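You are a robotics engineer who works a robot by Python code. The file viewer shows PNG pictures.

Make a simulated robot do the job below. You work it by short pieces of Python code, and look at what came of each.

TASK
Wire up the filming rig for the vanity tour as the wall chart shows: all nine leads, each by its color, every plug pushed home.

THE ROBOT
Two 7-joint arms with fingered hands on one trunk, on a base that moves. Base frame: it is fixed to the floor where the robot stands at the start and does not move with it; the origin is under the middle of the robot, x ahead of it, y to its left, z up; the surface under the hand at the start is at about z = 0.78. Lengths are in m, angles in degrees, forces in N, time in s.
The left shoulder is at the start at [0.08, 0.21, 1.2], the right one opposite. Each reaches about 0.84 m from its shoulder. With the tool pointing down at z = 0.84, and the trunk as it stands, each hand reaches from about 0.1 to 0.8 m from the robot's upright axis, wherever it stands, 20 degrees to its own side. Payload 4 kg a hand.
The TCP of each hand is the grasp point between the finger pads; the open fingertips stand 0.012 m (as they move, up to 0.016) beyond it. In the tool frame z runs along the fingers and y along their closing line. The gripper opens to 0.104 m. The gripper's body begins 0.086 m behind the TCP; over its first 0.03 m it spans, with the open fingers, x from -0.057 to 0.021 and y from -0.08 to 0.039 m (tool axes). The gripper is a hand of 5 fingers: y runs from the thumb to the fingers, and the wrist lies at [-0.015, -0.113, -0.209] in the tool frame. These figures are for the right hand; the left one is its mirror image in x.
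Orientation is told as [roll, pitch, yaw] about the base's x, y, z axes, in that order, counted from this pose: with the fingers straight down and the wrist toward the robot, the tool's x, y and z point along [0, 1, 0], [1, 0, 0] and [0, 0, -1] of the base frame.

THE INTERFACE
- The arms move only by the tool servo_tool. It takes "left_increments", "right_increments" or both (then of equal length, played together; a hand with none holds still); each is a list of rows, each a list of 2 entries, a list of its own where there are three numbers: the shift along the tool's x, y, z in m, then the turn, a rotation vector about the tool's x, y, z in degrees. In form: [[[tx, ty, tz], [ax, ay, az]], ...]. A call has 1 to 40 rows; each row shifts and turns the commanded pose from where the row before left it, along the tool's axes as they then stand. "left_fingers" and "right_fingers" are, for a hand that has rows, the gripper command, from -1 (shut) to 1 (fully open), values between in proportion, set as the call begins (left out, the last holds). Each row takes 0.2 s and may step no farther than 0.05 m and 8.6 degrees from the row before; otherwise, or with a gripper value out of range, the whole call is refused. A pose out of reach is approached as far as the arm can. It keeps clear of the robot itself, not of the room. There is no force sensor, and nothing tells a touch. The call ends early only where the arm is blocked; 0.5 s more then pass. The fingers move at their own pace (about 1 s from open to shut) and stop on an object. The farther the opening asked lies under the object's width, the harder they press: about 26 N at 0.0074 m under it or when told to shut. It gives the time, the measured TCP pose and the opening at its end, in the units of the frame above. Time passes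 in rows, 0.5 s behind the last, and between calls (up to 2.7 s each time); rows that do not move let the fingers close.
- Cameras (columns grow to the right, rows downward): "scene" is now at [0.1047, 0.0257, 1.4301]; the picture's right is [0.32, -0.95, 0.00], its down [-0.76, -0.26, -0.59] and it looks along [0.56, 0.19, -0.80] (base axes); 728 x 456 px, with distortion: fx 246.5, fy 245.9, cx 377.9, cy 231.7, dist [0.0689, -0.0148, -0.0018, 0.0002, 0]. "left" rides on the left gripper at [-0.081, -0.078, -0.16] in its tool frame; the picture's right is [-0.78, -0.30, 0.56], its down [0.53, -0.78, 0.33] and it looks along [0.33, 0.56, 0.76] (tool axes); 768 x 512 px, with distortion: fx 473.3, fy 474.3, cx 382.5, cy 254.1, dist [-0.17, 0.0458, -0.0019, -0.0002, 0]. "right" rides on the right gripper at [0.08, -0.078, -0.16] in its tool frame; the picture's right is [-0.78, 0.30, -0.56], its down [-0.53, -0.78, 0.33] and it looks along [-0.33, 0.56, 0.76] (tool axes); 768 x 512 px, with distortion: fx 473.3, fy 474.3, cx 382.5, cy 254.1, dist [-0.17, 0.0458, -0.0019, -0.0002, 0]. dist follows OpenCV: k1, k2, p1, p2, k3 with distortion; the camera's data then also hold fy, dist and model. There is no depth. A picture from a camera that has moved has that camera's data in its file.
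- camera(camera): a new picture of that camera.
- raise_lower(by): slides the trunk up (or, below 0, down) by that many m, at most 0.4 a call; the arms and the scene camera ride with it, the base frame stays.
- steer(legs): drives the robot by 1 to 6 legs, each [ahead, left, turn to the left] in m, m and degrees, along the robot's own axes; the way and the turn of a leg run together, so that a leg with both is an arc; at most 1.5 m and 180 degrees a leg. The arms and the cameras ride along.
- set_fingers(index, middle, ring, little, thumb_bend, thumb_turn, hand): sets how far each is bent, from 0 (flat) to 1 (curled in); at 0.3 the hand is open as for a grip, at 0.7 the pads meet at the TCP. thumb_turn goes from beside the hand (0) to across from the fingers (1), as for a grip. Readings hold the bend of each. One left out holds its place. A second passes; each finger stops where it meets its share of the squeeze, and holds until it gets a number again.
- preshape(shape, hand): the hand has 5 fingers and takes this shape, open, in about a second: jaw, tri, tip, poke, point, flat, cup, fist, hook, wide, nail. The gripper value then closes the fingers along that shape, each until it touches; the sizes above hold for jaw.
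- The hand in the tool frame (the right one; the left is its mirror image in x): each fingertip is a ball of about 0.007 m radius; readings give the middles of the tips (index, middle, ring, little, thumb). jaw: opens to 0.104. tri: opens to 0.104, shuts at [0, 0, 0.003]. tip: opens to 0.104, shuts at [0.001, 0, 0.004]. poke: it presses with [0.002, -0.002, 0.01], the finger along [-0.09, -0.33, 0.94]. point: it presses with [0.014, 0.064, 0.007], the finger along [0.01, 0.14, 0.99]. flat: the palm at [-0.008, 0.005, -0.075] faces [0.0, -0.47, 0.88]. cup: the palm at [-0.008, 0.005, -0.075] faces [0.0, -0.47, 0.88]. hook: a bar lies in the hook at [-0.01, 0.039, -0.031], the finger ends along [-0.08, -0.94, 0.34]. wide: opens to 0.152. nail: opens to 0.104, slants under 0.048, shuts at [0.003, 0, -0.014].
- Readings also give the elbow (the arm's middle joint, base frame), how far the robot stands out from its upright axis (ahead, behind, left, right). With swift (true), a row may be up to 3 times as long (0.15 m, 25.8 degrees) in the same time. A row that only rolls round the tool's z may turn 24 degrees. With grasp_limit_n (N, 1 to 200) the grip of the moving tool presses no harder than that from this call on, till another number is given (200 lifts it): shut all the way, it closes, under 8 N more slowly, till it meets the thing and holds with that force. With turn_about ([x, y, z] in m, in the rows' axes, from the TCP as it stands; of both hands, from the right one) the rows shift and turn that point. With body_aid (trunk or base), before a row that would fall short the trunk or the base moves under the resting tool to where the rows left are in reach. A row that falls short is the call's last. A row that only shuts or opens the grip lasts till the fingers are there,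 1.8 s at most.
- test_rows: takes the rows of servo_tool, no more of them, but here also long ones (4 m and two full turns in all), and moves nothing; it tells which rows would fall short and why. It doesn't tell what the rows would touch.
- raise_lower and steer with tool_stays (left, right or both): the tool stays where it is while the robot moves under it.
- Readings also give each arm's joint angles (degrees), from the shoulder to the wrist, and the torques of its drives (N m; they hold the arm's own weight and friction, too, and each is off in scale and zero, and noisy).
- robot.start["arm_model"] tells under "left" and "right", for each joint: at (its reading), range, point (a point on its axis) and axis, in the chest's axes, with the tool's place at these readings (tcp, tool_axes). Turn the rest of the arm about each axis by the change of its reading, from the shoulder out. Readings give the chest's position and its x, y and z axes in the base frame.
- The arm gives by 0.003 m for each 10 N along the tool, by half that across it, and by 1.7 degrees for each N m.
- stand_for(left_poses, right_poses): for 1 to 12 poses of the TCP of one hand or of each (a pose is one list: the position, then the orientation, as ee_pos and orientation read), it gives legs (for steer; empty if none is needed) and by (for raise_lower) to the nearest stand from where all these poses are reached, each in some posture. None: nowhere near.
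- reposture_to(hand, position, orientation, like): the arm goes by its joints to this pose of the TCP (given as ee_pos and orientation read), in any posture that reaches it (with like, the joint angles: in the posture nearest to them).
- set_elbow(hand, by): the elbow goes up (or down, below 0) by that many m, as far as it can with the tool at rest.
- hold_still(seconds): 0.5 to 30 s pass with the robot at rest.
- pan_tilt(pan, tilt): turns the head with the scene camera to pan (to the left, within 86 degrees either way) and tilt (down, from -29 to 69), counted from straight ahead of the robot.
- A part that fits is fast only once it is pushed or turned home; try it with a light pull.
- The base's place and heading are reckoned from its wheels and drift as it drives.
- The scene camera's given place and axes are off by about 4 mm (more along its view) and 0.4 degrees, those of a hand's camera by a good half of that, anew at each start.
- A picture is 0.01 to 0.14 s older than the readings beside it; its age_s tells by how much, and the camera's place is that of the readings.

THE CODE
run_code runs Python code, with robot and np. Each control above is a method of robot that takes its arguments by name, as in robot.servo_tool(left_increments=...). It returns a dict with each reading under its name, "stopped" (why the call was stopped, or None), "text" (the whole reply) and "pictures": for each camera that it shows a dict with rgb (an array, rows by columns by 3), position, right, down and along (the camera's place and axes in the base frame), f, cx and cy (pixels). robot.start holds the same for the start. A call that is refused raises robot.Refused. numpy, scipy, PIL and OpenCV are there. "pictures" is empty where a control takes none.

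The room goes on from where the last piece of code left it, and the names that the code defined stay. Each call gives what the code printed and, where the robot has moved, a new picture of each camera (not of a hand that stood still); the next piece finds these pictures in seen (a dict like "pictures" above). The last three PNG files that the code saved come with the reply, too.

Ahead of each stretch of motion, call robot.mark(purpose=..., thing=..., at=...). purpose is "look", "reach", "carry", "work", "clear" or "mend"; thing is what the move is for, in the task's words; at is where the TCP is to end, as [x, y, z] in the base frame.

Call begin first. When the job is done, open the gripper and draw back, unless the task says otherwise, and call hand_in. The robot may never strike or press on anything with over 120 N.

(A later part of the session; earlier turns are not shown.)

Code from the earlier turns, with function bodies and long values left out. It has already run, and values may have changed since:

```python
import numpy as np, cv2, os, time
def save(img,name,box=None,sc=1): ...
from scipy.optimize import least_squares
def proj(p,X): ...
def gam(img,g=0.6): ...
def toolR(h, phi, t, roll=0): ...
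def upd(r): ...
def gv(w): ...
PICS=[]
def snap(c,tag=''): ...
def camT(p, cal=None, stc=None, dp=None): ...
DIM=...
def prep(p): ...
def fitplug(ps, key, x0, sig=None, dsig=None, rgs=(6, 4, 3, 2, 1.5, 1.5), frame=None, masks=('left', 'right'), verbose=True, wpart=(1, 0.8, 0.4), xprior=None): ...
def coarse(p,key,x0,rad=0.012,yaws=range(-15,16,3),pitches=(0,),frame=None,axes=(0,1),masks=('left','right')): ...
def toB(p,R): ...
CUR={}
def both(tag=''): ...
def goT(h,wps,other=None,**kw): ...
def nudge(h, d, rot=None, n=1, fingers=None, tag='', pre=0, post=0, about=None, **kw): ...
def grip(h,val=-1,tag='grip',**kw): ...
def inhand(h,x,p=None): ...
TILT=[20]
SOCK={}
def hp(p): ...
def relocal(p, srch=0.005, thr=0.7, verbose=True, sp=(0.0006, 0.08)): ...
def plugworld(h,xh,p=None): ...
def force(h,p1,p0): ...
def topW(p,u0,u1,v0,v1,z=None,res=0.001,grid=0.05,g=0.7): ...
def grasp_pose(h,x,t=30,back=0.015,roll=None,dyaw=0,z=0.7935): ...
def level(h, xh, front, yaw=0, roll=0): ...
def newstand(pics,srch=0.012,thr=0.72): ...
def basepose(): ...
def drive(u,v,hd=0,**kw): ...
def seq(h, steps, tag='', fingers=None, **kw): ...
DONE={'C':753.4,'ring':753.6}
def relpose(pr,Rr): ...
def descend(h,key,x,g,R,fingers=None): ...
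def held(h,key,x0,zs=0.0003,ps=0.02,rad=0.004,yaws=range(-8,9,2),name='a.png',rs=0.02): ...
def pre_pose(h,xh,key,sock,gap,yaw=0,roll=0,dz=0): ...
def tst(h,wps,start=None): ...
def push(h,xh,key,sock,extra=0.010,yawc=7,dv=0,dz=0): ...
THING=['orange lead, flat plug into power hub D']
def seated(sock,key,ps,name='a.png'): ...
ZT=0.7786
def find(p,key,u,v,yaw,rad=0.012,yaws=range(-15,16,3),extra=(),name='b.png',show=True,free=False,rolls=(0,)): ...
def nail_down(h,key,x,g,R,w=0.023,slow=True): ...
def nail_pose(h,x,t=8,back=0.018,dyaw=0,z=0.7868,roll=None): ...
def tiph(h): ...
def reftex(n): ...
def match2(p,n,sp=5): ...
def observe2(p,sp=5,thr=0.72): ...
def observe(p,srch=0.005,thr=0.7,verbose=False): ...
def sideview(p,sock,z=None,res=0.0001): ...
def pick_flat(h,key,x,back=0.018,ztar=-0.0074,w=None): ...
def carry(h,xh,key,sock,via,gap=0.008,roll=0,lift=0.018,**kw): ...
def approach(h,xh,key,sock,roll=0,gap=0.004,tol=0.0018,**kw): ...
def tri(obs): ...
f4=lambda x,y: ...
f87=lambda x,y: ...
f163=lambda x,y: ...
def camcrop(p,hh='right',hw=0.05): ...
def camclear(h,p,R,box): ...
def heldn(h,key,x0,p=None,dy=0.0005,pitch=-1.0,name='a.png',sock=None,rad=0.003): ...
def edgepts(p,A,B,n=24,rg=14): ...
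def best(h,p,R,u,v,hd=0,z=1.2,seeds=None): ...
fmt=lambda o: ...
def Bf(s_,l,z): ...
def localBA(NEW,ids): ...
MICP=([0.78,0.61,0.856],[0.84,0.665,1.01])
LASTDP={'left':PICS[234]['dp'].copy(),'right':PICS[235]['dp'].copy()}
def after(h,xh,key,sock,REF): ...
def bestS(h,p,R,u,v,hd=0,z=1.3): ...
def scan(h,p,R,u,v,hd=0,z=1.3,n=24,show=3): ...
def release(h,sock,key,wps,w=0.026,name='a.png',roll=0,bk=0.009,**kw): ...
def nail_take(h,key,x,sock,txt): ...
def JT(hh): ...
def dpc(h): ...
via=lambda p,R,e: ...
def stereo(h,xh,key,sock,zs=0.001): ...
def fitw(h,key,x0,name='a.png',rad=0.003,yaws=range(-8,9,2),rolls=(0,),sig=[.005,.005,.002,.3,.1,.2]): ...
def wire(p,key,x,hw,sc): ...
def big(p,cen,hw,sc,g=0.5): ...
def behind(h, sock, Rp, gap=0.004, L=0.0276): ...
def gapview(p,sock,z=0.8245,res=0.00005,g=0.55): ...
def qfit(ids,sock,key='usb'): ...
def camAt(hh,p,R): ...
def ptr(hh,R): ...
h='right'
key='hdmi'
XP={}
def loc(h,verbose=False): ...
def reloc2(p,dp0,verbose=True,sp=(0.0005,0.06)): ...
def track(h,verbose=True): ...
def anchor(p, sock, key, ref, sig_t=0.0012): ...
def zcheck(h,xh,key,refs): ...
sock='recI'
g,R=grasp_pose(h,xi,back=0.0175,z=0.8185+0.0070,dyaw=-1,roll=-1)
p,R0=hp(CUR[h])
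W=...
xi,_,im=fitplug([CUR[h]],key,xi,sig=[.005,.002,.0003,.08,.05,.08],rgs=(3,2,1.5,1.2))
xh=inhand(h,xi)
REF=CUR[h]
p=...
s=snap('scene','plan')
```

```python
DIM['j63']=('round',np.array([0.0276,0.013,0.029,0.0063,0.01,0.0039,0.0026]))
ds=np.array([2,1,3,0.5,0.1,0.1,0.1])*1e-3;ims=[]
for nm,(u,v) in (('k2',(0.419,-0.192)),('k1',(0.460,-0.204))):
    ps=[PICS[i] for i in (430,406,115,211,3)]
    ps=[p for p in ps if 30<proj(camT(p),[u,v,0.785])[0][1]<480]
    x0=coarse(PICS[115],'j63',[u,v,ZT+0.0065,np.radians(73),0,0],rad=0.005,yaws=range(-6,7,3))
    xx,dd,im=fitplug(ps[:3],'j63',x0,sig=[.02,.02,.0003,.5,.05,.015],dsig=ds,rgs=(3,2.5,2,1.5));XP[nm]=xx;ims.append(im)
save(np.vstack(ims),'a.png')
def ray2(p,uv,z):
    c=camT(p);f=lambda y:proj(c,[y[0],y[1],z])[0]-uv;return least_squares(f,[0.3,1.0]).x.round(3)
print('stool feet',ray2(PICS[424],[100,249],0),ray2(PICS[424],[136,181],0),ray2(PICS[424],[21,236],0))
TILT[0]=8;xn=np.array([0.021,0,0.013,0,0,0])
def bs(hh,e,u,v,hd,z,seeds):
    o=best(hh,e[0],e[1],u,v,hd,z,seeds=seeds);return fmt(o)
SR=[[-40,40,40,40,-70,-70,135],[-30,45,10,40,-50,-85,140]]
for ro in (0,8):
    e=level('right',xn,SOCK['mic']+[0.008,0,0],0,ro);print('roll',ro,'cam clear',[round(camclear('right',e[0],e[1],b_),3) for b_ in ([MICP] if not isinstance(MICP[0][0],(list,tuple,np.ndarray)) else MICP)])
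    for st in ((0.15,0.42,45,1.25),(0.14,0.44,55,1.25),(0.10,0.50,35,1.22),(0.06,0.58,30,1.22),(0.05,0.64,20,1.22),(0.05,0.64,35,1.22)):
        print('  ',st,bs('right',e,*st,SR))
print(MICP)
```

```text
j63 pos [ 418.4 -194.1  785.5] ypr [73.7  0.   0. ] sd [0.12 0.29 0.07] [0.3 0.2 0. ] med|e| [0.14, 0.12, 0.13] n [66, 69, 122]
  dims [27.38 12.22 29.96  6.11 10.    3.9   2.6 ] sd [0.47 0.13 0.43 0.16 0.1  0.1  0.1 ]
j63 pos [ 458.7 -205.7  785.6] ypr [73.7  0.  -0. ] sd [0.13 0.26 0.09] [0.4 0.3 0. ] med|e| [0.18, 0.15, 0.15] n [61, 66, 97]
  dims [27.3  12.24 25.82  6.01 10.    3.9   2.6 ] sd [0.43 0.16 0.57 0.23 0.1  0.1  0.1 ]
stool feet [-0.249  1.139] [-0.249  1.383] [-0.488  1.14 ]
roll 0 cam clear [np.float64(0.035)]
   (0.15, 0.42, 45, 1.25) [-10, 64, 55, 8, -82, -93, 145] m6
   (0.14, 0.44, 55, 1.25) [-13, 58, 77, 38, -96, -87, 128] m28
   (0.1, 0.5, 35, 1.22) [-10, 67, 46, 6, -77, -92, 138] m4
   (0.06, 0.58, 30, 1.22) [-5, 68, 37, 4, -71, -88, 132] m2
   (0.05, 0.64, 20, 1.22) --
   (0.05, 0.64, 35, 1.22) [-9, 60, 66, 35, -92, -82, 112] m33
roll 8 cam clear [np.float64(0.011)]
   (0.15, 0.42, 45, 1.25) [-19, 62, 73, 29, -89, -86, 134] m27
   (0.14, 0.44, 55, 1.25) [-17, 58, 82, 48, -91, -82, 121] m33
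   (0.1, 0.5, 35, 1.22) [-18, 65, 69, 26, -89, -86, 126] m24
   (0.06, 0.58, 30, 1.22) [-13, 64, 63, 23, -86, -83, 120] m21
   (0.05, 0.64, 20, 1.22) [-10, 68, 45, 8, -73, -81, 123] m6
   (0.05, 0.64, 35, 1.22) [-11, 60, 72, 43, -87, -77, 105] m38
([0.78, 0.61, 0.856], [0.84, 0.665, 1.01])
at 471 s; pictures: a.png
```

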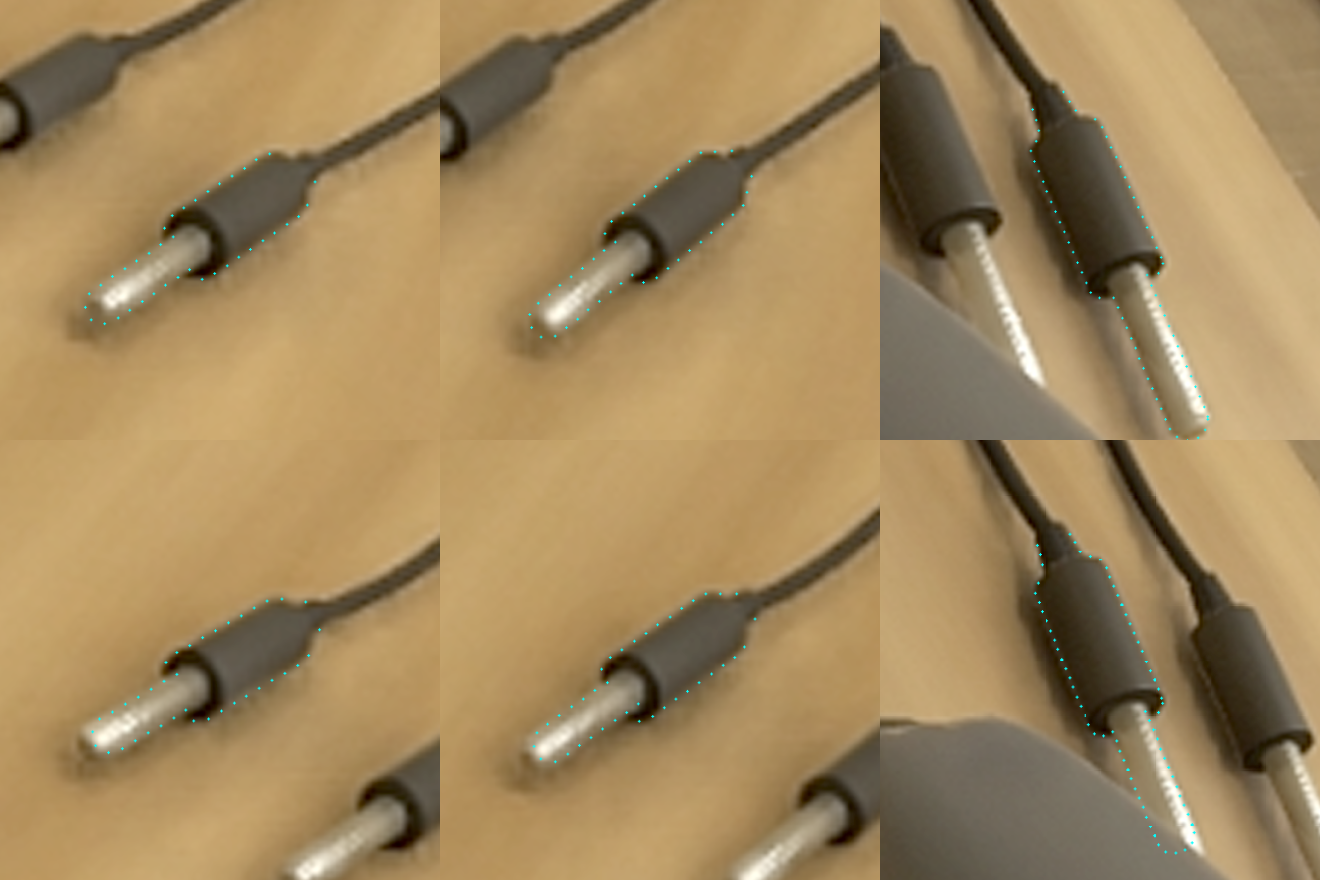

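```python
DIM['j63']=('round',np.array([0.0275,0.0126,0.030,0.0062,0.01,0.0039,0.0026]))
gk,Rk=nail_pose('left',XP['k2'],back=0.020,z=0.7872)
print(np.round(CUR['left']['r']['left_joint angles']),hp(CUR['left'])[0].round(3))
for st in ((0.152,-0.05,0,1.30),(0.152,-0.10,0,1.30),(0.152,-0.02,0,1.22),(0.152,0.05,-25,1.25),(0.152,0.16,-35,1.25)):
    print(st,scan('left',gk,Rk,*st,n=40,show=5))
for nm,ro in (('mic',0),('mixM',-12)):
    e=level('left',xn,SOCK[nm]+[0.008,0,0],0,ro);print(nm,scan('left',e[0],e[1],0.152,0.42,0,1.30,n=30,show=5),round(camclear('left',e[0],e[1],MICP),3))
g_,R_=nail_pose('left',np.array([0.50,0.42,0.785,np.radians(-80),0,0]),back=0.02,z=0.7872)
print('k1',scan('left',g_,R_,0.152,0.42,0,1.30,n=30,show=6))
```

```text
[  26.   20.   25.   89.   60. -111.  -42.] [0.574 0.444 1.   ]
(0.152, -0.05, 0, 1.3) (np.float64(0.011), np.float64(3.7))
(0.152, -0.1, 0, 1.3) ['[-46, 54, -71, 14, 85, -94, -138] m12', '[-46, 56, -87, 14, -80, 92, 42] m12', '[-62, 57, 100, 14, 102, 94, 29] m12', '[-53, 49, -6, 14, 23, -99, -142] m12']
(0.152, -0.02, 0, 1.22) (np.float64(0.005), np.float64(1.7))
(0.152, 0.05, -25, 1.25) (np.float64(0.002), np.float64(0.9))
(0.152, 0.16, -35, 1.25) (np.float64(0.027), np.float64(9.3))
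mic ['[-31, 49, 63, 35, 93, 67, -74] m33', '[-20, 42, 20, 35, -52, -77, 110] m33', '[-30, 48, 57, 35, -81, -69, 106] m33', '[6, 64, -112, 35, -123, 76, -39] m33', '[-8, 42, -13, 35, -29, -82, 116] m33'] 0.037
mixM ['[-37, 57, 83, 36, 88, 63, -77] m34', '[-19, 43, 5, 36, -30, -80, 113] m34', '[-28, 45, 33, 36, -50, -76, 108] m34', '[-35, 51, 63, 36, -74, -69, 104] m34', '[3, 65, -107, 36, -118, 72, -39] m34'] 0.076
k1 ['[-13, -14, -28, 91, -40, -51, 69] m52', '[12, -19, -44, 91, -43, -45, 60] m47', '[1, -16, -37, 91, 139, 49, -115] m25', '[46, 29, -129, 91, -19, -71, 107] m18', '[57, 23, -132, 91, 156, 68, -81] m8', '[85, -65, -33, 91, -153, 18, 94] m1']
at 471 s; pictures: none, as the robot has not moved
```

```python
h='right';sock='recI'
robot.mark(purpose="clear",thing='blue lead, plug in Recorder IN',at=toB(np.array([0.66,-0.14,0.88]),np.eye(3))[0].tolist())
seq(h,[([-0.0095,0,0],[0,0,1.5],3,SOCK[sock])],tag='ease');track(h);force(h,CUR[h],REF)
p,R0=hp(CUR[h])
goT(h,[(p+[0,0,0.0008],R0,0.0004),(p+[-0.010,0,0.028],R0,0.012),(np.array([0.655,-0.145,0.885]),toolR(h,15,22,0))],fingers=gv(0.0245),tag='off');track(h)
for s_,k_ in (('recI','hdmi'),('recO','hdmi'),('recP','bar'),('monI','hdmi'),('monP','bar')): qfit([CUR[h]['id']],s_,k_)
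TILT[0]=8;key='j63';x=XP['k2'].copy();x[2]=ZT+0.0063
g,R=nail_pose(h,x,back=0.020,z=0.7872)
nI=np.array([np.sin(x[3]),-np.cos(x[3]),0])   # toward the index side
robot.mark(purpose="reach",thing='black lead, first plug',at=toB(g,R)[0].tolist())
upd(robot.preshape(shape='nail',hand=h))
goT(h,[(g-0.013*nI+[0,0,0.055],R)],fingers=gv(0.054),tag='hover',step=0.03)
LASTDP[h]=np.zeros(6);print(loc(h,True));tiph(h);print(CUR[h]['r']['right_fingertips'])
x=find(CUR[h],key,0.4184,-0.194,73.7,rad=0.006)
x1=find(CUR[h],key,0.4587,-0.2057,73.7,rad=0.006,show=False)
```

```text
[right 480] asked [-9.5 -0.5  0. ] moved [-1.1  0.9  0. ] turn [-0.1 -0.2  1.4] at [ 0.7345 -0.1305  0.8251] w 0.0128 t 471.5
pic 480 labels {'monI': 0.2, 'recP': 1.5, 'recI': 0.1} d dp [0.7 0.3 0.8]
force on plug (u,v,z) [ 2.4 -0.1  0.7] resid [ 0.7  -0.34 -0.18  0.54  0.16  0.04 -0.05]
[right 482] rows 8 err mm [ 0.5  0.3 -1.7] deg 0.62 at [ 0.6555 -0.1447  0.8833] w 0.0244 q [-2, 6, 4, 95, -31, -71, 83] elb [ 0.24 -0.05  1.  ] t 474.2
pic 482 labels {'monI': 0.3, 'recP': 0.1, 'recI': 0.2, 'recO': 0.2} d dp [-0.1 -0.8 -0.5]
[482] recI hdmi pos [ 753.7 -130.1  818.6] ypr [-0.4  0.1  0.1] sd [0.23 0.14 0.29] [0.7 2.2 1.5] med|e| [0.15] n [123]
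[482] recO hdmi pos [ 753.7 -170.1  818.6] ypr [-0.5 -0.2 -2.3] sd [0.22 0.18 0.29] [0.9 2.  1.9] med|e| [0.12] n [100]
[482] recP bar pos [753.2 -90.  818.6] ypr [-1.2  1.7 -0. ] sd [0.26 0.09 0.29] [0.4 2.3 0. ] med|e| [0.16] n [115]
[482] monI hdmi pos [ 753.6 -275.4  818.6] ypr [-0.3 -1.  -2.5] sd [0.2  0.31 0.29] [1.3 1.5 1.9] med|e| [0.11] n [97]
[482] monP bar pos [ 753.8 -335.3  818.6] ypr [-2.1 -0.7  0. ] sd [0.47 0.41 0.29] [2.6 2.3 0. ] med|e| [0.08] n [63]
[right 484] rows 10 err mm [-0.4 -2.3  0.4] deg 0.23 at [ 0.4005 -0.2121  0.8283] w 0.0539 q [-23, -52, 41, 109, 50, -31, -11] elb [-0.   -0.14  1.13] t 477.9
pic 484 no labels
pic 484 no labels
0
tip heights [0.8384, 0.8376] [0.28, -4.85, 2.2, 6.76, 0.02, 0.81, -0.03]
[[0.0003, 0.034, -0.009], [-0.0083, -0.0037, -0.0477], [-0.0253, -0.0077, -0.0557], [-0.0359, -0.0085, -0.0628], [0.0001, -0.0355, -0.0106]]
j63 pos [ 414.4 -195.9  784.9] ypr [73.  -0.1 -0. ] sd [0.13 0.22 0.29] [0.4 0.8 0. ] med|e| [0.22] n [161]
j63 pos [ 454.7 -207.4  784.9] ypr [72.9 -0.1 -0. ] sd [0.19 0.24 0.3 ] [0.6 0.8 0. ] med|e| [0.16] n [148]
at 478 s; pictures: scene, right, b.png
```

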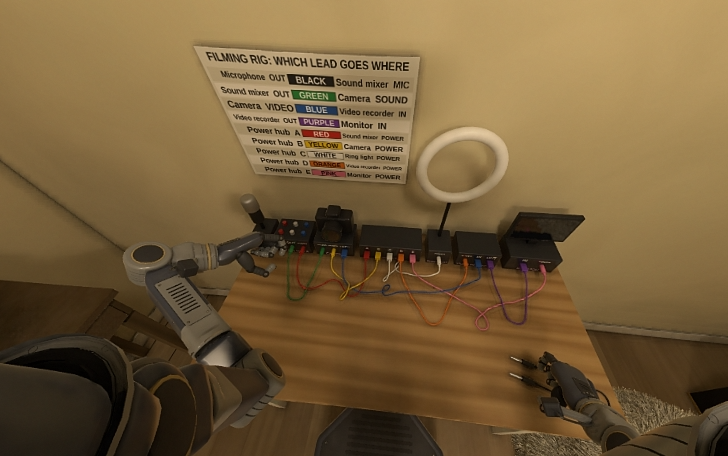

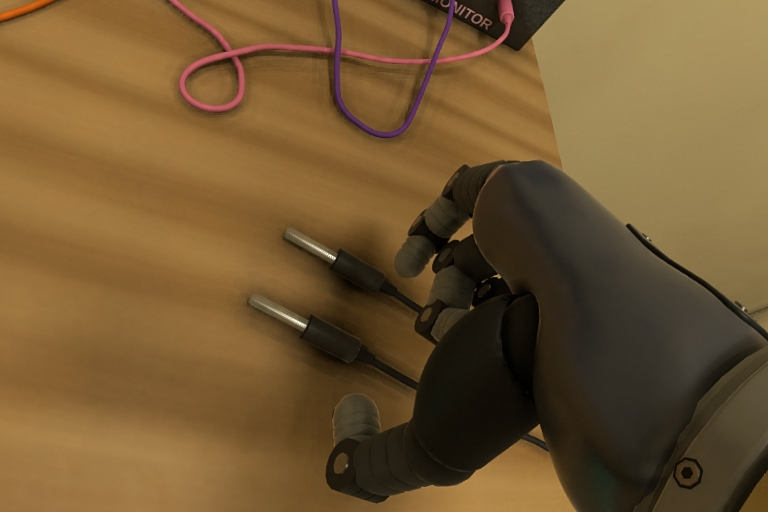

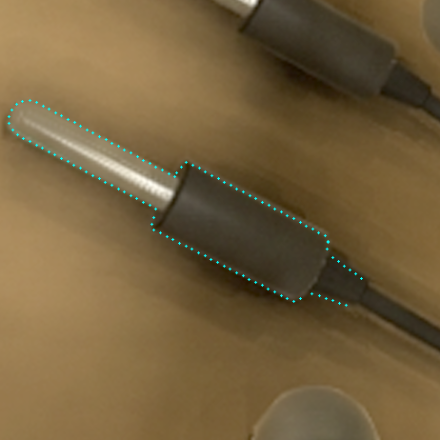

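```python
def intool(p,uv,xp):
    c=camT(p);tp,Rr=hp(p);f=lambda y:proj(c,tp+Rr@[xp,y[0],y[1]])[0]-uv;return (least_squares(f,[0.02,-0.02]).x*1e3).round(1)
a=CUR[h]
im1=cv2.resize(gam(a['rgb'][150:320,360:530],0.6),None,fx=4,fy=4,interpolation=cv2.INTER_CUBIC)
im2=cv2.resize(gam(PICS[377]['rgb'][150:320,360:530],0.6),None,fx=4,fy=4,interpolation=cv2.INTER_CUBIC)
save(np.hstack([im1,im2]),'a.png')
print('now tip',intool(a,[411,261],0.0),'DIP',intool(a,[417,225],0.008),'PIP',intool(a,[455,180],0.009),'thumb tip',intool(a,[356,417],0),'IP',intool(a,[342,464],0.009))
b=PICS[377]
print('0.0245 tip',intool(b,[402,284],0.001),'DIP',intool(b,[406,246],0.009),'PIP',intool(b,[446,197],0.010),'thumb tip',intool(b,[372,376],0),'IP',intool(b,[345,426],0.010))
im,_=big(PICS[376],hp(PICS[377])[0]+[0,0,0.03],70,5);save(im,'b.png')
```

```text
now tip [ 33.3 -10.2] DIP [ 42.9 -20.1] PIP [ 56.  -40.8] thumb tip [-36.6  -9. ] IP [-56.8 -27.5]
0.0245 tip [ 20.3 -11.1] DIP [ 31.4 -19. ] PIP [ 46.2 -39.7] thumb tip [-20.6 -10.3] IP [-44.9 -23. ]
at 478 s; pictures: a.png, b.png
```

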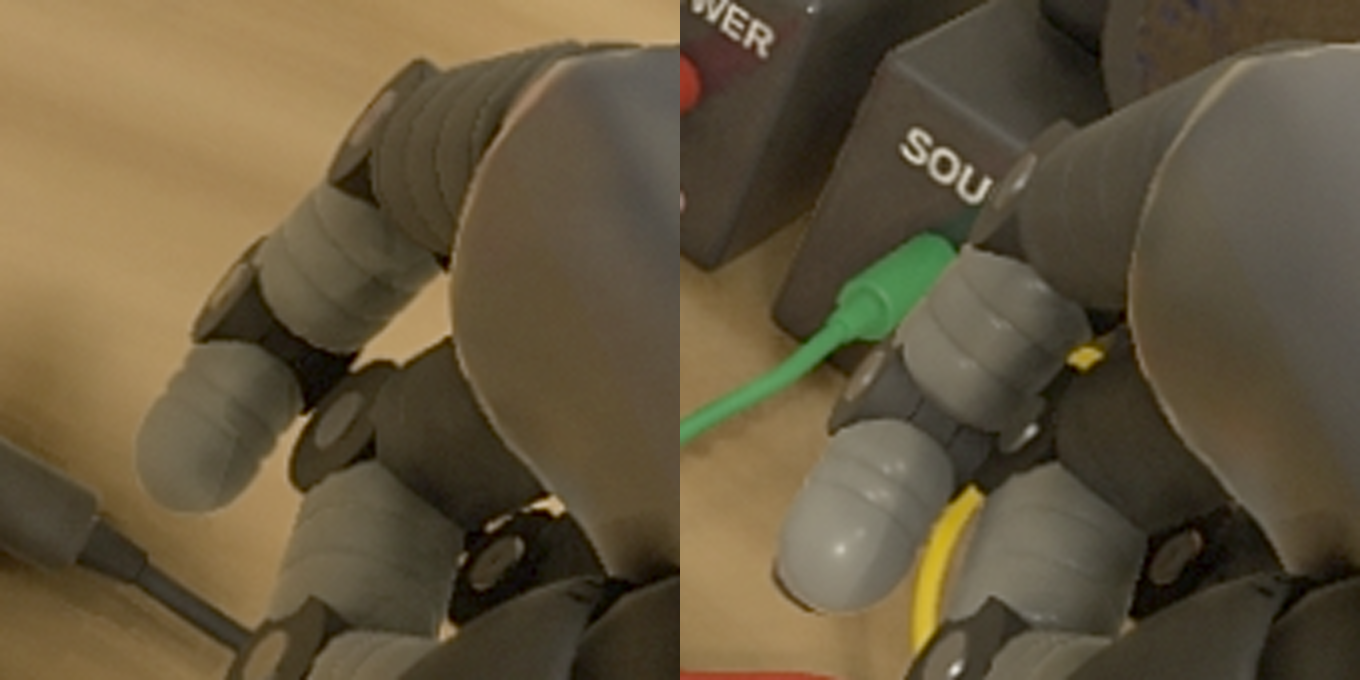

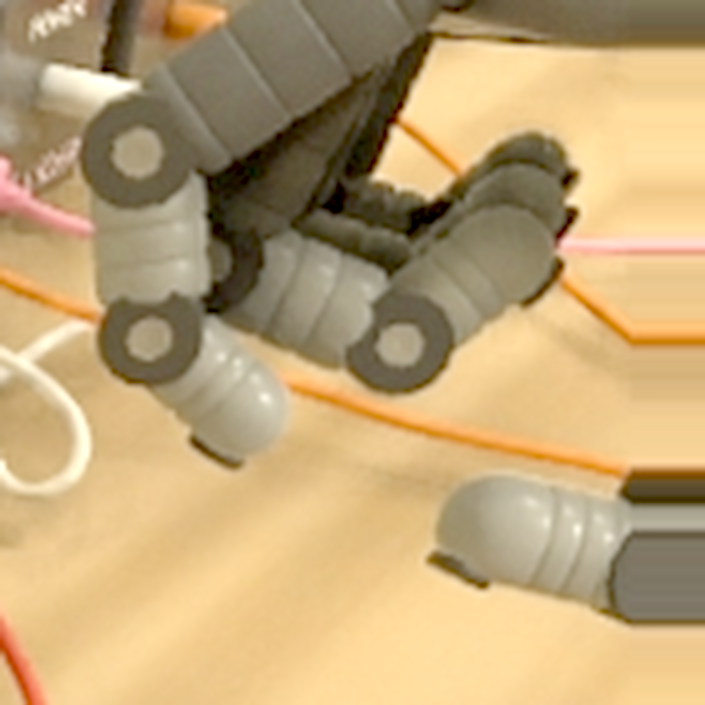

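```python
g,R=nail_pose(h,x,back=0.019,z=0.7872)
g=g-0.0007*nI
x,xh=nail_down(h,key,x,g,R,w=0.0212,slow=False)
force(h,CUR[h],PICS[484]);
```

```text
[right 486] rows 6 err mm [ 1.2  2.6 -0.3] deg 0.15 at [ 0.4098 -0.2115  0.7725] w 0.0221 q [-25, -46, 39, 97, 50, -24, -14] elb [ 0.02 -0.14  1.1 ] t 479.5
j63 pos [ 413.9 -195.9  784.8] ypr [70.4 -0.2 -0. ] sd [0.18 0.27 0.3 ] [0.7 1.1 0. ] med|e| [0.65] n [99]
in hand [16.   0.2 12.4] [-2.8 -0.2  1.9] tips [[3.1, 17.7, -14.1], [3.0, -18.3, -15.5]] tq [0.19, -3.83, 2.38, 6.82, -0.13, 0.74, 0.05] z 0.7725
tip heights [np.float64(0.7875), np.float64(0.7877)]
force on plug (u,v,z) [ 1.2 -0.1 -1.3] resid [ 0.09  0.6   0.28  0.14 -0.16 -0.15  0.08]
at 480 s; pictures: scene, right, a.png
```

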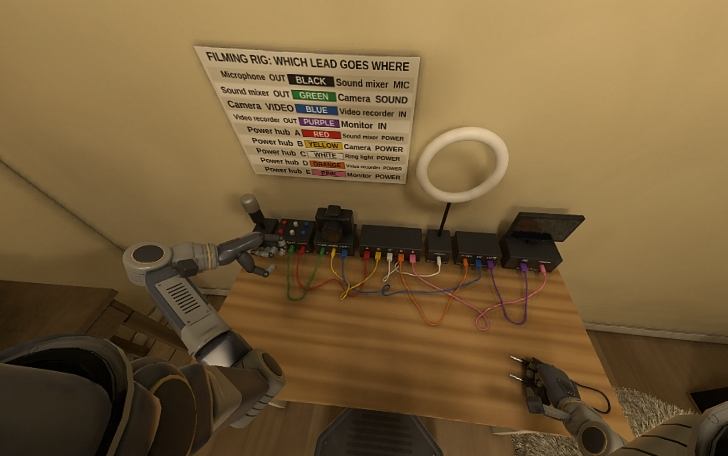

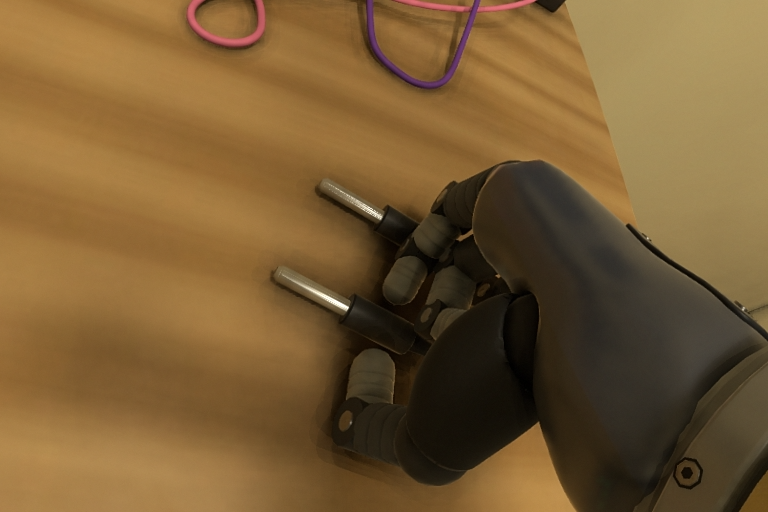

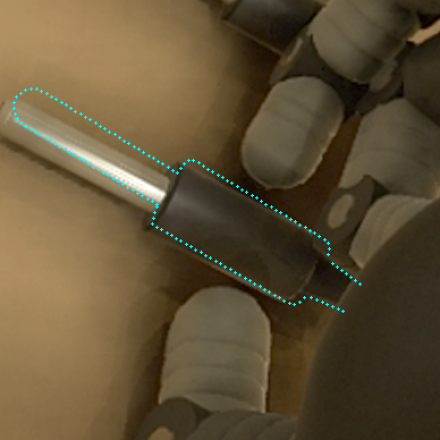

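```python
x=find(CUR[h],key,0.414,-0.195,73,rad=0.005,show=False);print((inhand(h,x)[:3]*1e3).round(1))
LASTDP[h]=np.zeros(6)
grip(h,grasp_limit_n=5);tiph(h);loc(h)
xh=held(h,key,inhand(h,x),zs=0.0003,ps=0.02,name=None)
assert 0.004<CUR[h]['r'][h+'_width']<0.012
robot.mark(purpose="carry",thing='black lead, across to the microphone end',at=toB(np.array([0.49,0.44,0.773]),np.eye(3))[0].tolist())
nudge(h,[0,0,0.024],n=3,tag='lift')
assert 0.003<CUR[h]['r'][h+'_width']<0.012
grip(h,grasp_limit_n=200);loc(h)
xh=heldn(h,key,xh,dy=0.0005)
```

```text
j63 pos [ 412.8 -194.   785. ] ypr [74.5 -0.1 -0. ] sd [0.14 0.16 0.27] [0.4 0.7 0. ] med|e| [0.19] n [184]
[17.6  1.8 12.5]
[right 488] w 0.0079 tips [[3.7, 9.3, -14.3], [1.8, -12.7, -14.7]] at [ 0.4099 -0.2116  0.773 ] tq [-0.2, -4.36, 2.28, 6.54, -0.11, 0.6, 0.05] t 481.1
tip heights [0.7879, 0.7873] [-0.2, -4.36, 2.28, 6.54, -0.11, 0.6, 0.05]
j63 pos [17.6  3.8 12.1] ypr [ 3.3 -0.6  1.9] sd [0.14 0.15 0.28] [0.5 1.  0. ] med|e| [0.17] n [166]
   tips [[3.7, 9.3, -14.3], [1.8, -12.7, -14.7]]
[right 490] moved mm [-2.2  0.  24.9] turn [-0.   0.1  0. ] at [ 0.4078 -0.2116  0.7979] w 0.0076 tq [0.19, -3.62, 2.22, 6.42, -0.13, 0.86, 0.05] t 483.0
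[right 492] w 0.0069 tips [[4.1, 9.3, -13.8], [3.4, -11.6, -15.7]] at [ 0.4078 -0.2114  0.7978] tq [-0.26, -3.86, 2.35, 6.78, -0.05, 0.77, 0.02] t 483.6
j63 pos [17.5  2.  11. ] ypr [ 1.2 -1.   1.9] sd [0.13 0.07 0.1 ] [0.2 0.2 0. ] med|e| [0.24] n [144]
  pinch at [ 1.7  1.6 10.7] tips mid [ 1.7  1.2 15.1]
at 484 s; pictures: scene, right, a.png
```

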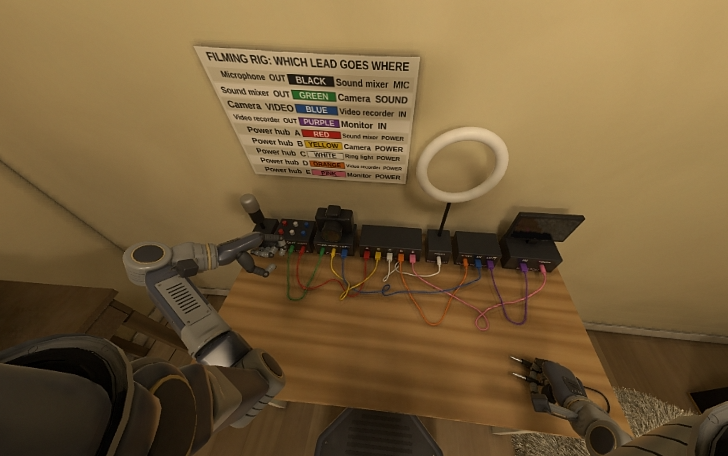

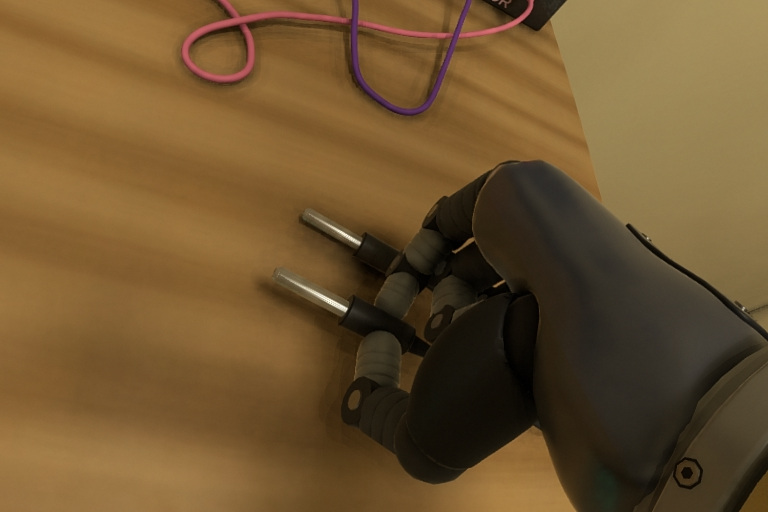

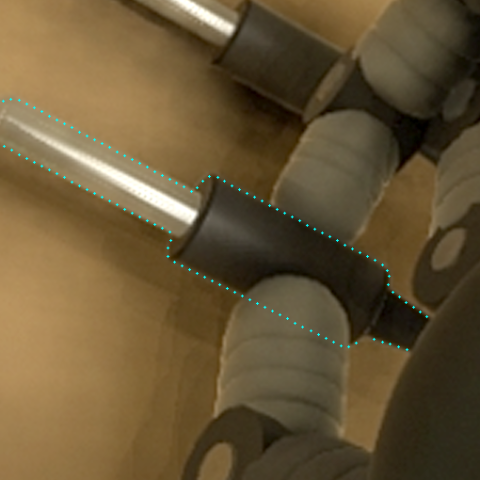

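```python
W=[(np.array([0.425,-0.14,0.825]),toolR(h,76,8,0)),(np.array([0.445,0.02,0.825]),toolR(h,76,8,0)),(np.array([0.455,0.17,0.825]),toolR(h,62,8,0))]
print(tst(h,W))
goT(h,W,tag='mid')
s=snap('scene','plan');relocal(s,verbose=False)
save(topW(s,0.30,0.66,-0.40,0.30,res=0.0008),'b.png')
```

```text
(11, True, 'every row is in reach')
[right 494] rows 11 err mm [0.8 0.  0. ] deg 0.58 at [0.4558 0.17   0.825 ] w 0.0063 q [30, -29, -67, 97, -60, -64, 77] elb [0.09 0.01 1.04] t 487.0
at 487 s; pictures: scene, right, b.png
```

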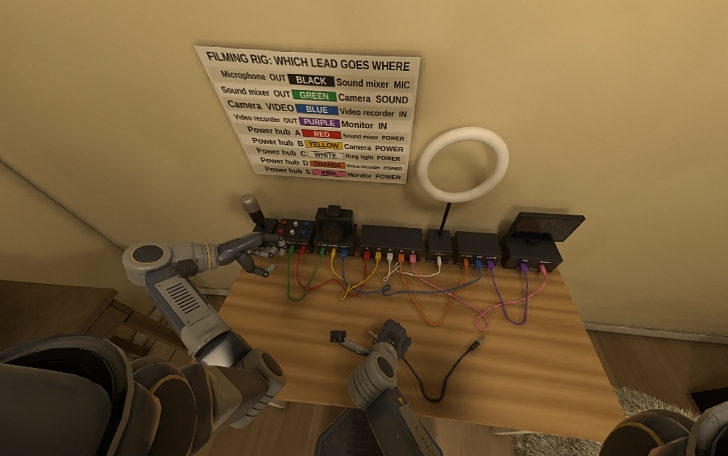

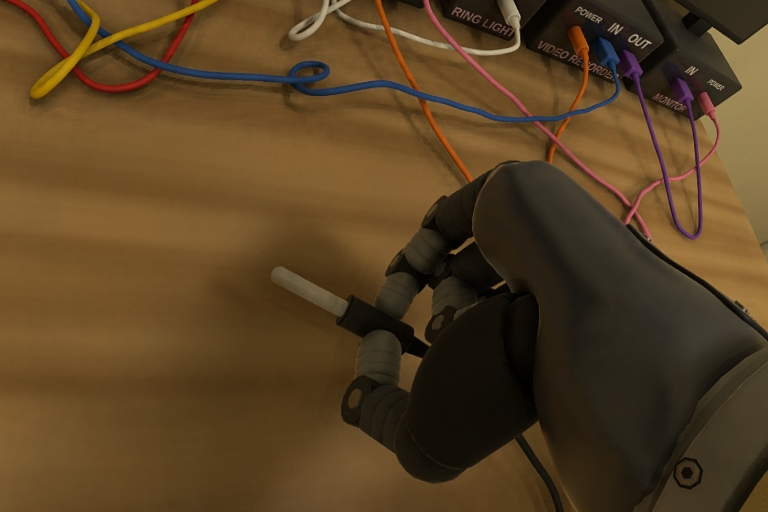

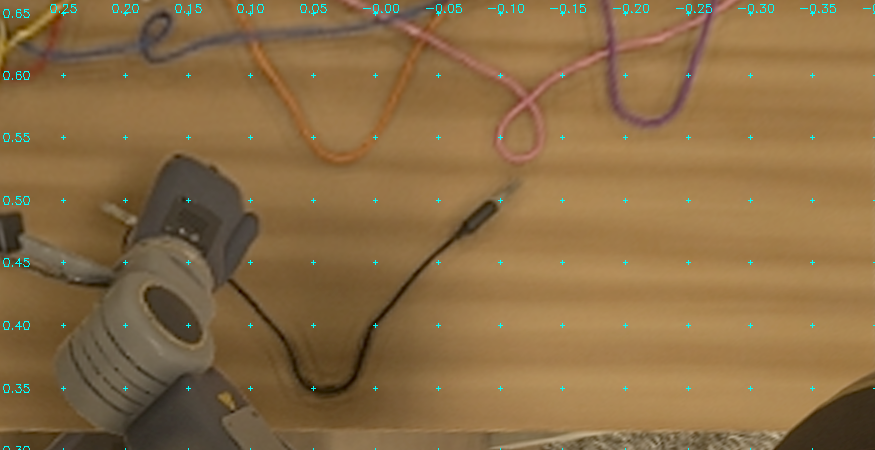

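```python
for hd_ in (10,0,-10):
    gl,Rl=nail_pose(h,np.array([0.52,0.19,0,np.radians(hd_),0,0]),back=0.017,z=0.7885)
    print(hd_,tst(h,[(gl+[-0.005,0,0.035],Rl),(gl,Rl)]))
drive(0.150,0.42,0.2)
a,b=both('stand');newstand([a,b]);print(basepose())
s=snap('scene','plan');relocal(s,verbose=False)
save(topW(s,0.30,0.80,-0.05,0.70,res=0.0008),'b.png')
```

```text
10 (9, True, 'every row is in reach')
0 (11, True, 'every row is in reach')
-10 (12, True, 'every row is in reach')
leg [0.003 0.261 0.   ] base now [0.151 0.418 0.099] t 489.6
 pic 496 left 18 labels, med res 0.1 dp [ 0.5 -0.3 -0.2]
 pic 497 right 6 labels, med res 0.17 dp [-0.5 -0.3 -0. ]
stand 11 [1.5 2.6] 0.29
(np.float64(0.15114159420493176), np.float64(0.41778894937476363), np.float64(0.18734883535479585))
at 490 s; pictures: scene, right, left, b.png
```

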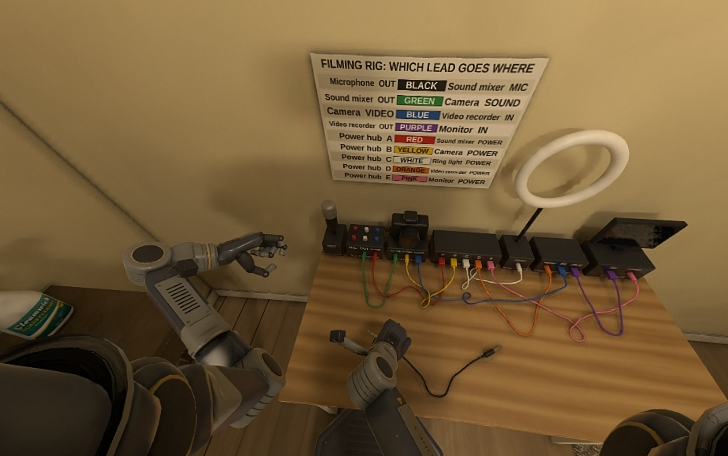

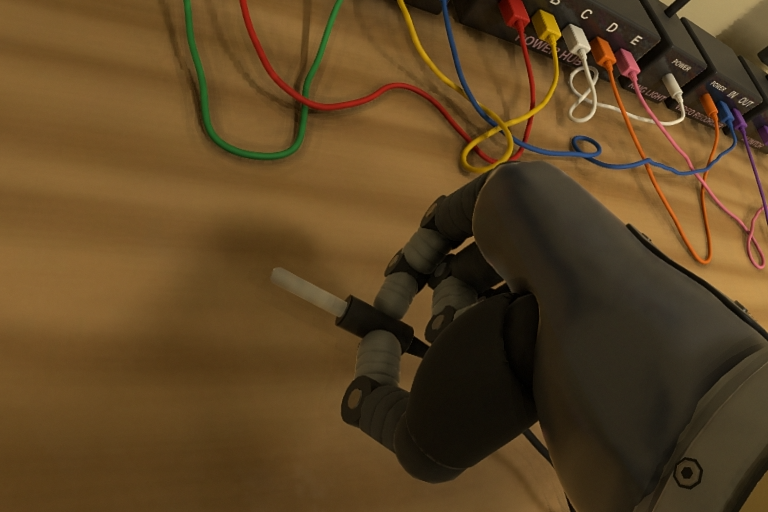

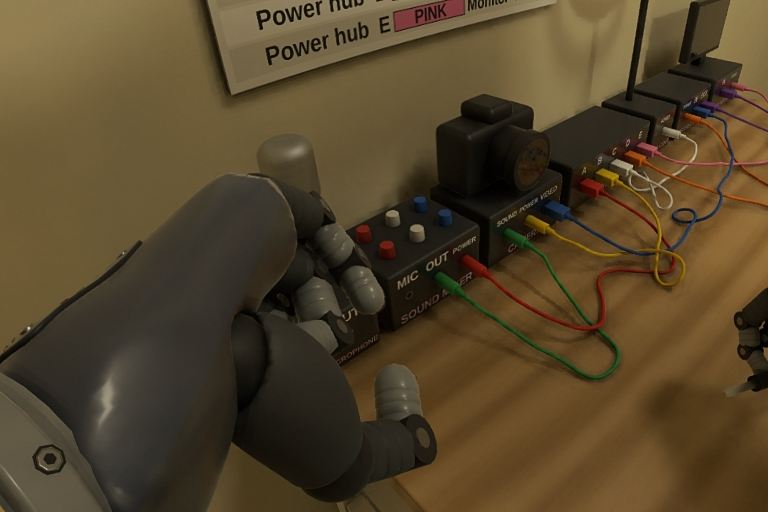

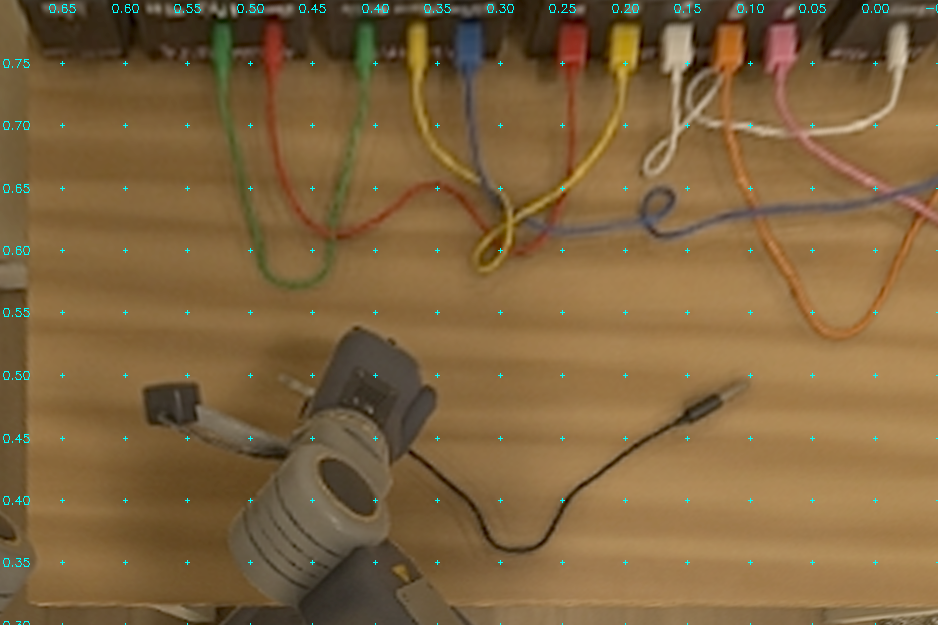

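```python
for v_,hd_ in ((0.46,-5),(0.50,-5),(0.52,0),(0.54,5)):
    xl=np.array([0.505,v_,ZT+0.0063,np.radians(hd_),0,0])
    gl,Rl=nail_pose(h,xl,back=0.017,z=0.7885)
    g2,R2=nail_pose('left',xl,back=0.020,z=0.7872)
    print(v_,hd_,tst(h,[(gl+[-0.005,0,0.035],Rl),(gl,Rl)])[:2],bs('right',(gl,Rl),0.151,0.418,0,1.30,SR),'| left',bs('left',(g2,R2),0.151,0.418,0,1.30,[[-13,10,-20,80,-40,-70,130],[-30,24,3,94,-44,-98,100]]))
print(CUR[h]['r']['chest position'])
```

```text
0.46 -5 (11, True) [-83, 43, 69, 41, -75, -93, 144] m22 | left [-71, 14, 22, 67, -38, -104, 137] m11
0.5 -5 (11, True) [-77, 51, 76, 26, -87, -91, 153] m19 | left [-61, 7, 12, 74, -35, -104, 135] m11
0.52 0 (11, True) [-75, 52, 70, 21, -85, -91, 153] m19 | left [-60, 6, 15, 75, -34, -105, 137] m10
0.54 5 (10, True) [-73, 53, 63, 15, -82, -90, 153] m13 | left [-60, 6, 18, 75, -34, -105, 138] m10
[0.105, 0.4347, 1.2969]
at 490 s; pictures: scene
```

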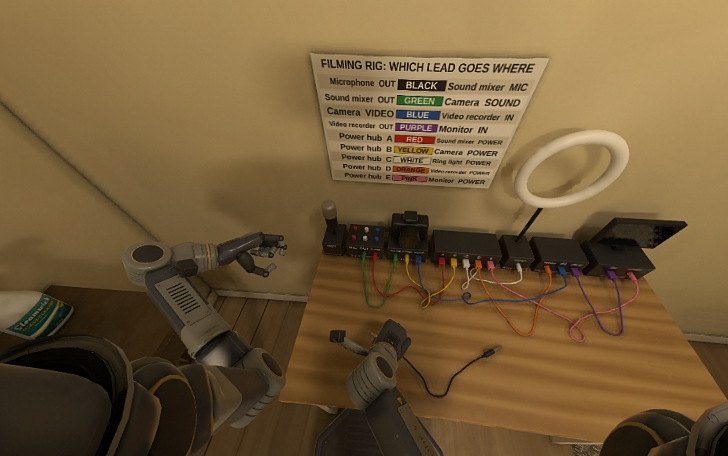

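```python
xl=np.array([0.507,0.475,ZT+0.0063,np.radians(-12),0,0])
gl,Rl=nail_pose(h,xl,back=0.017,z=0.7892)
g2,R2=nail_pose('left',np.r_[xl[:3],np.radians(5),0,0],back=0.020,z=0.7872)
print(tst('left',[(np.array([0.54,0.60,0.93]),toolR('left',-60,15,8)),(g2+[0,0,0.04],R2),(g2,R2)]))
W=[(gl+[-0.008,-0.005,0.035],toolR(h,-5,8,-2)),(gl,Rl,0.012)]
print(tst(h,W));REF=CUR[h]
goT(h,W,tag='down');loc(h);tiph(h);force(h,CUR[h],REF)
xh=heldn(h,key,xh,dy=0.0005);print(plugworld(h,xh)[0])
```

```text
(19, False, 'left hand would fall short: row 12, 13, 14, 15, 16, 17, 18, 19 (row 12: the arm would meet the other arm; short by 0.007 m and 2.0 degrees; the last p')
(13, True, 'every row is in reach')
[right 500] rows 13 err mm [ 0.8 -1.7 -0.4] deg 0.34 at [0.4911 0.4763 0.7745] w 0.0065 q [101, -49, -106, 34, -80, -94, 152] elb [0.26 0.43 1.09] t 493.3
tip heights [0.789, 0.7908] [0.05, -10.0, -2.99, 3.78, -0.61, -0.45, -0.01]
force on plug (u,v,z) [-4.7  4.2  9. ] resid [ 3.07 -2.44  0.83 -3.28 -0.33 -0.11  0.08]
j63 pos [17.6  1.6  9.9] ypr [ 0.6 -1.   1.9] sd [0.14 0.08 0.1 ] [0.3 0.2 0. ] med|e| [0.31] n [138]
  pinch at [1.3 1.4 9.5] tips mid [ 1.3  1.  15.5]
[0.5087 0.4747 0.7844]
at 494 s; pictures: scene, right, a.png
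```

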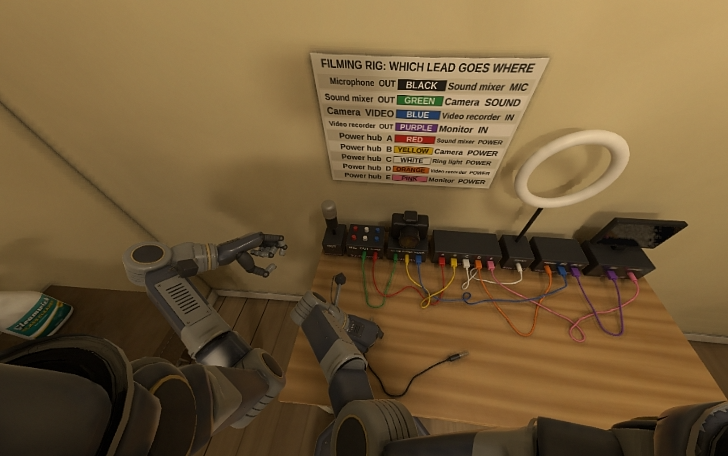

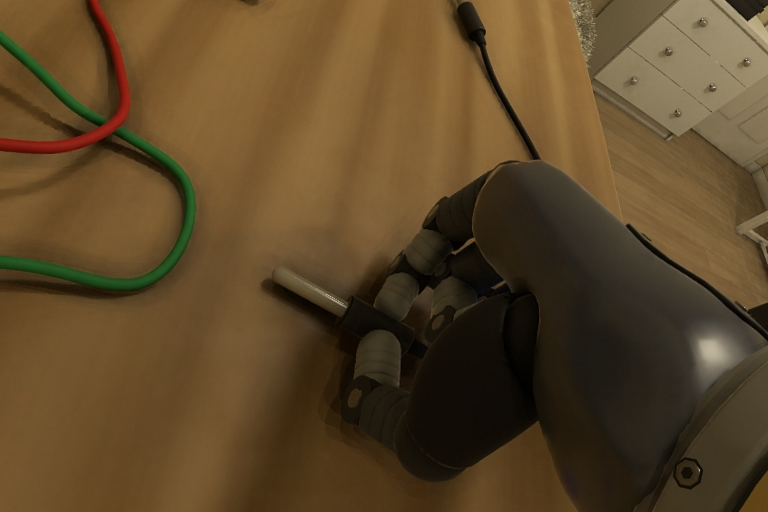

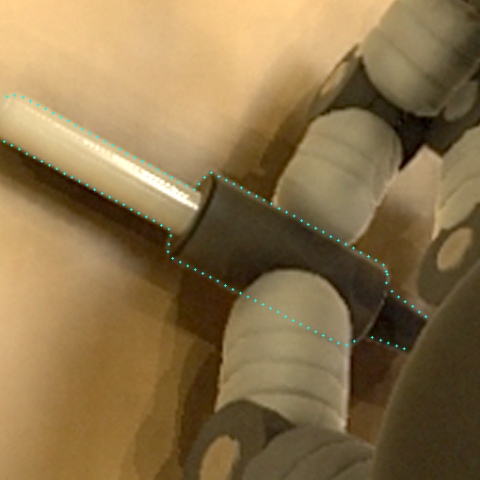

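```python
p,R0=hp(CUR[h]);Pw=np.array([0.55,0.30,0.885]);Rw=toolR('right',112,20,-18)
print(proj(camAt('right',Pw,Rw),np.array([SOCK['mic'],SOCK['mixM'],[0.51,0.475,0.785]])))
W=[(p+[0,0,0.0006],R0,0.0003),(p+[0,0,0.03],R0,0.012),(np.array([0.505,0.39,0.86]),toolR(h,45,12,-6)),(Pw,Rw)]
print(tst(h,W))
robot.mark(purpose="clear",thing='black lead',at=toB(Pw,Rw)[0].tolist())
goT(h,W,fingers=gv(0.024),tag='watch');print(loc(h,True))
s=snap('scene','plan');relocal(s,verbose=False)
save(topW(s,0.30,0.66,0.05,0.70,res=0.0008),'a.png')
x=find(CUR[h],key,0.508,0.475,-12,yaws=range(-21,22,3),extra=[s])
```

```text
[[210.6948  62.3444]
 [259.9422  95.7375]
 [ 63.2744 281.2948]]
(23, True, 'every row is in reach')
[right 502] rows 23 err mm [-1.6  2.5  1. ] deg 0.53 at [0.5484 0.3025 0.886 ] w 0.024 q [-49, -26, 42, 106, 59, -40, -30] elb [0.12 0.11 1.04] t 499.7
pic 502 right labels 9 shift mm [ 0.2 -0.1 -0.2] rot [0.02 0.05 0.12] res 0.29
9
j63 pos [501.1 479.7 784.9] ypr [11.   0.1 -0. ] sd [0.8  0.33 0.29] [0.9 0.8 0. ] med|e| [0.87, 0.41] n [75, 27]
at 500 s; pictures: scene, right, a.png, b.png
```

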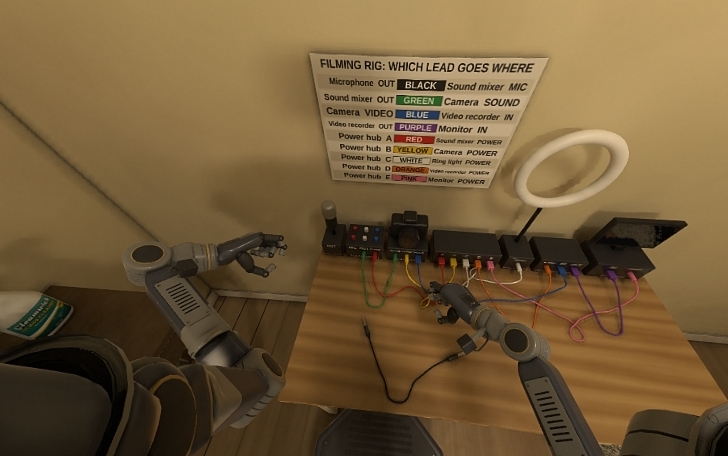

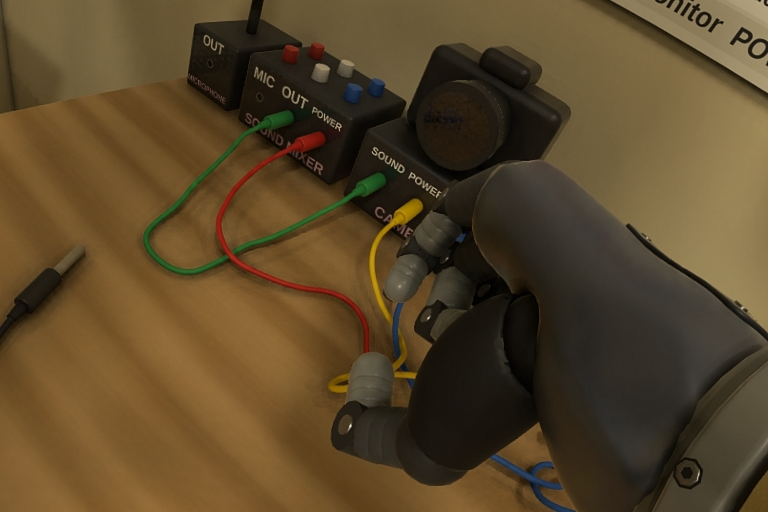

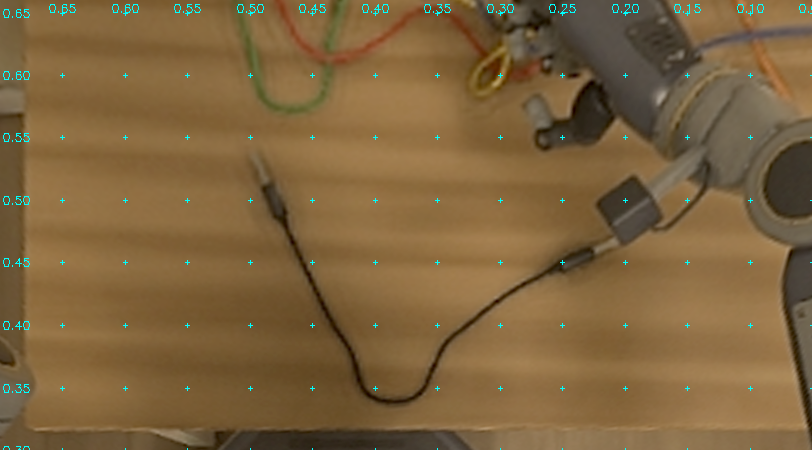

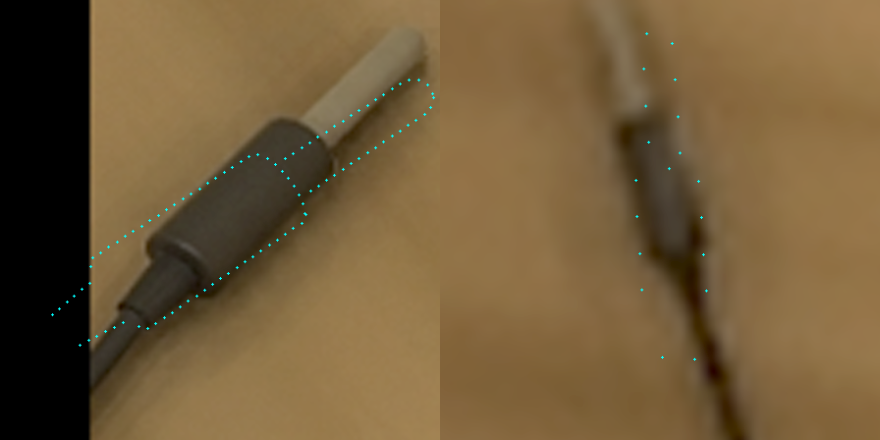

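```python
x=find(CUR['right'],key,0.512,0.485,22,extra=[s])
h='left';THING[0]='black lead, first plug into Microphone OUT';sock='mic'
g,R=nail_pose(h,x,back=0.020,z=0.7872)
for via in ([(np.array([0.54,0.60,0.93]),toolR('left',-50,15,8))],):
    print(tst('left',via+[(g+[0,0,0.04],R),(g,R)]))
print(scan('left',g,R,0.151,0.418,0,1.30,n=30,show=6))
```

```text
j63 pos [508.2 485.1 784.9] ypr [24.2 -0.   0. ] sd [0.18 0.26 0.28] [0.5 0.7 0. ] med|e| [0.17, 0.19] n [132, 29]
(22, True, 'every row is in reach')
['[-82, 54, 110, 57, 77, 79, -38] m25', '[-13, 59, -119, 57, -100, 91, 18] m24', '[-83, 49, 101, 57, -93, -84, 142] m24', '[96, -44, -87, 57, -83, -89, 142] m11', '[-78, 29, 58, 57, -54, -104, 147] m11', '[96, -46, -85, 57, 94, 88, -38] m11']
at 500 s; pictures: scene, b.png
```

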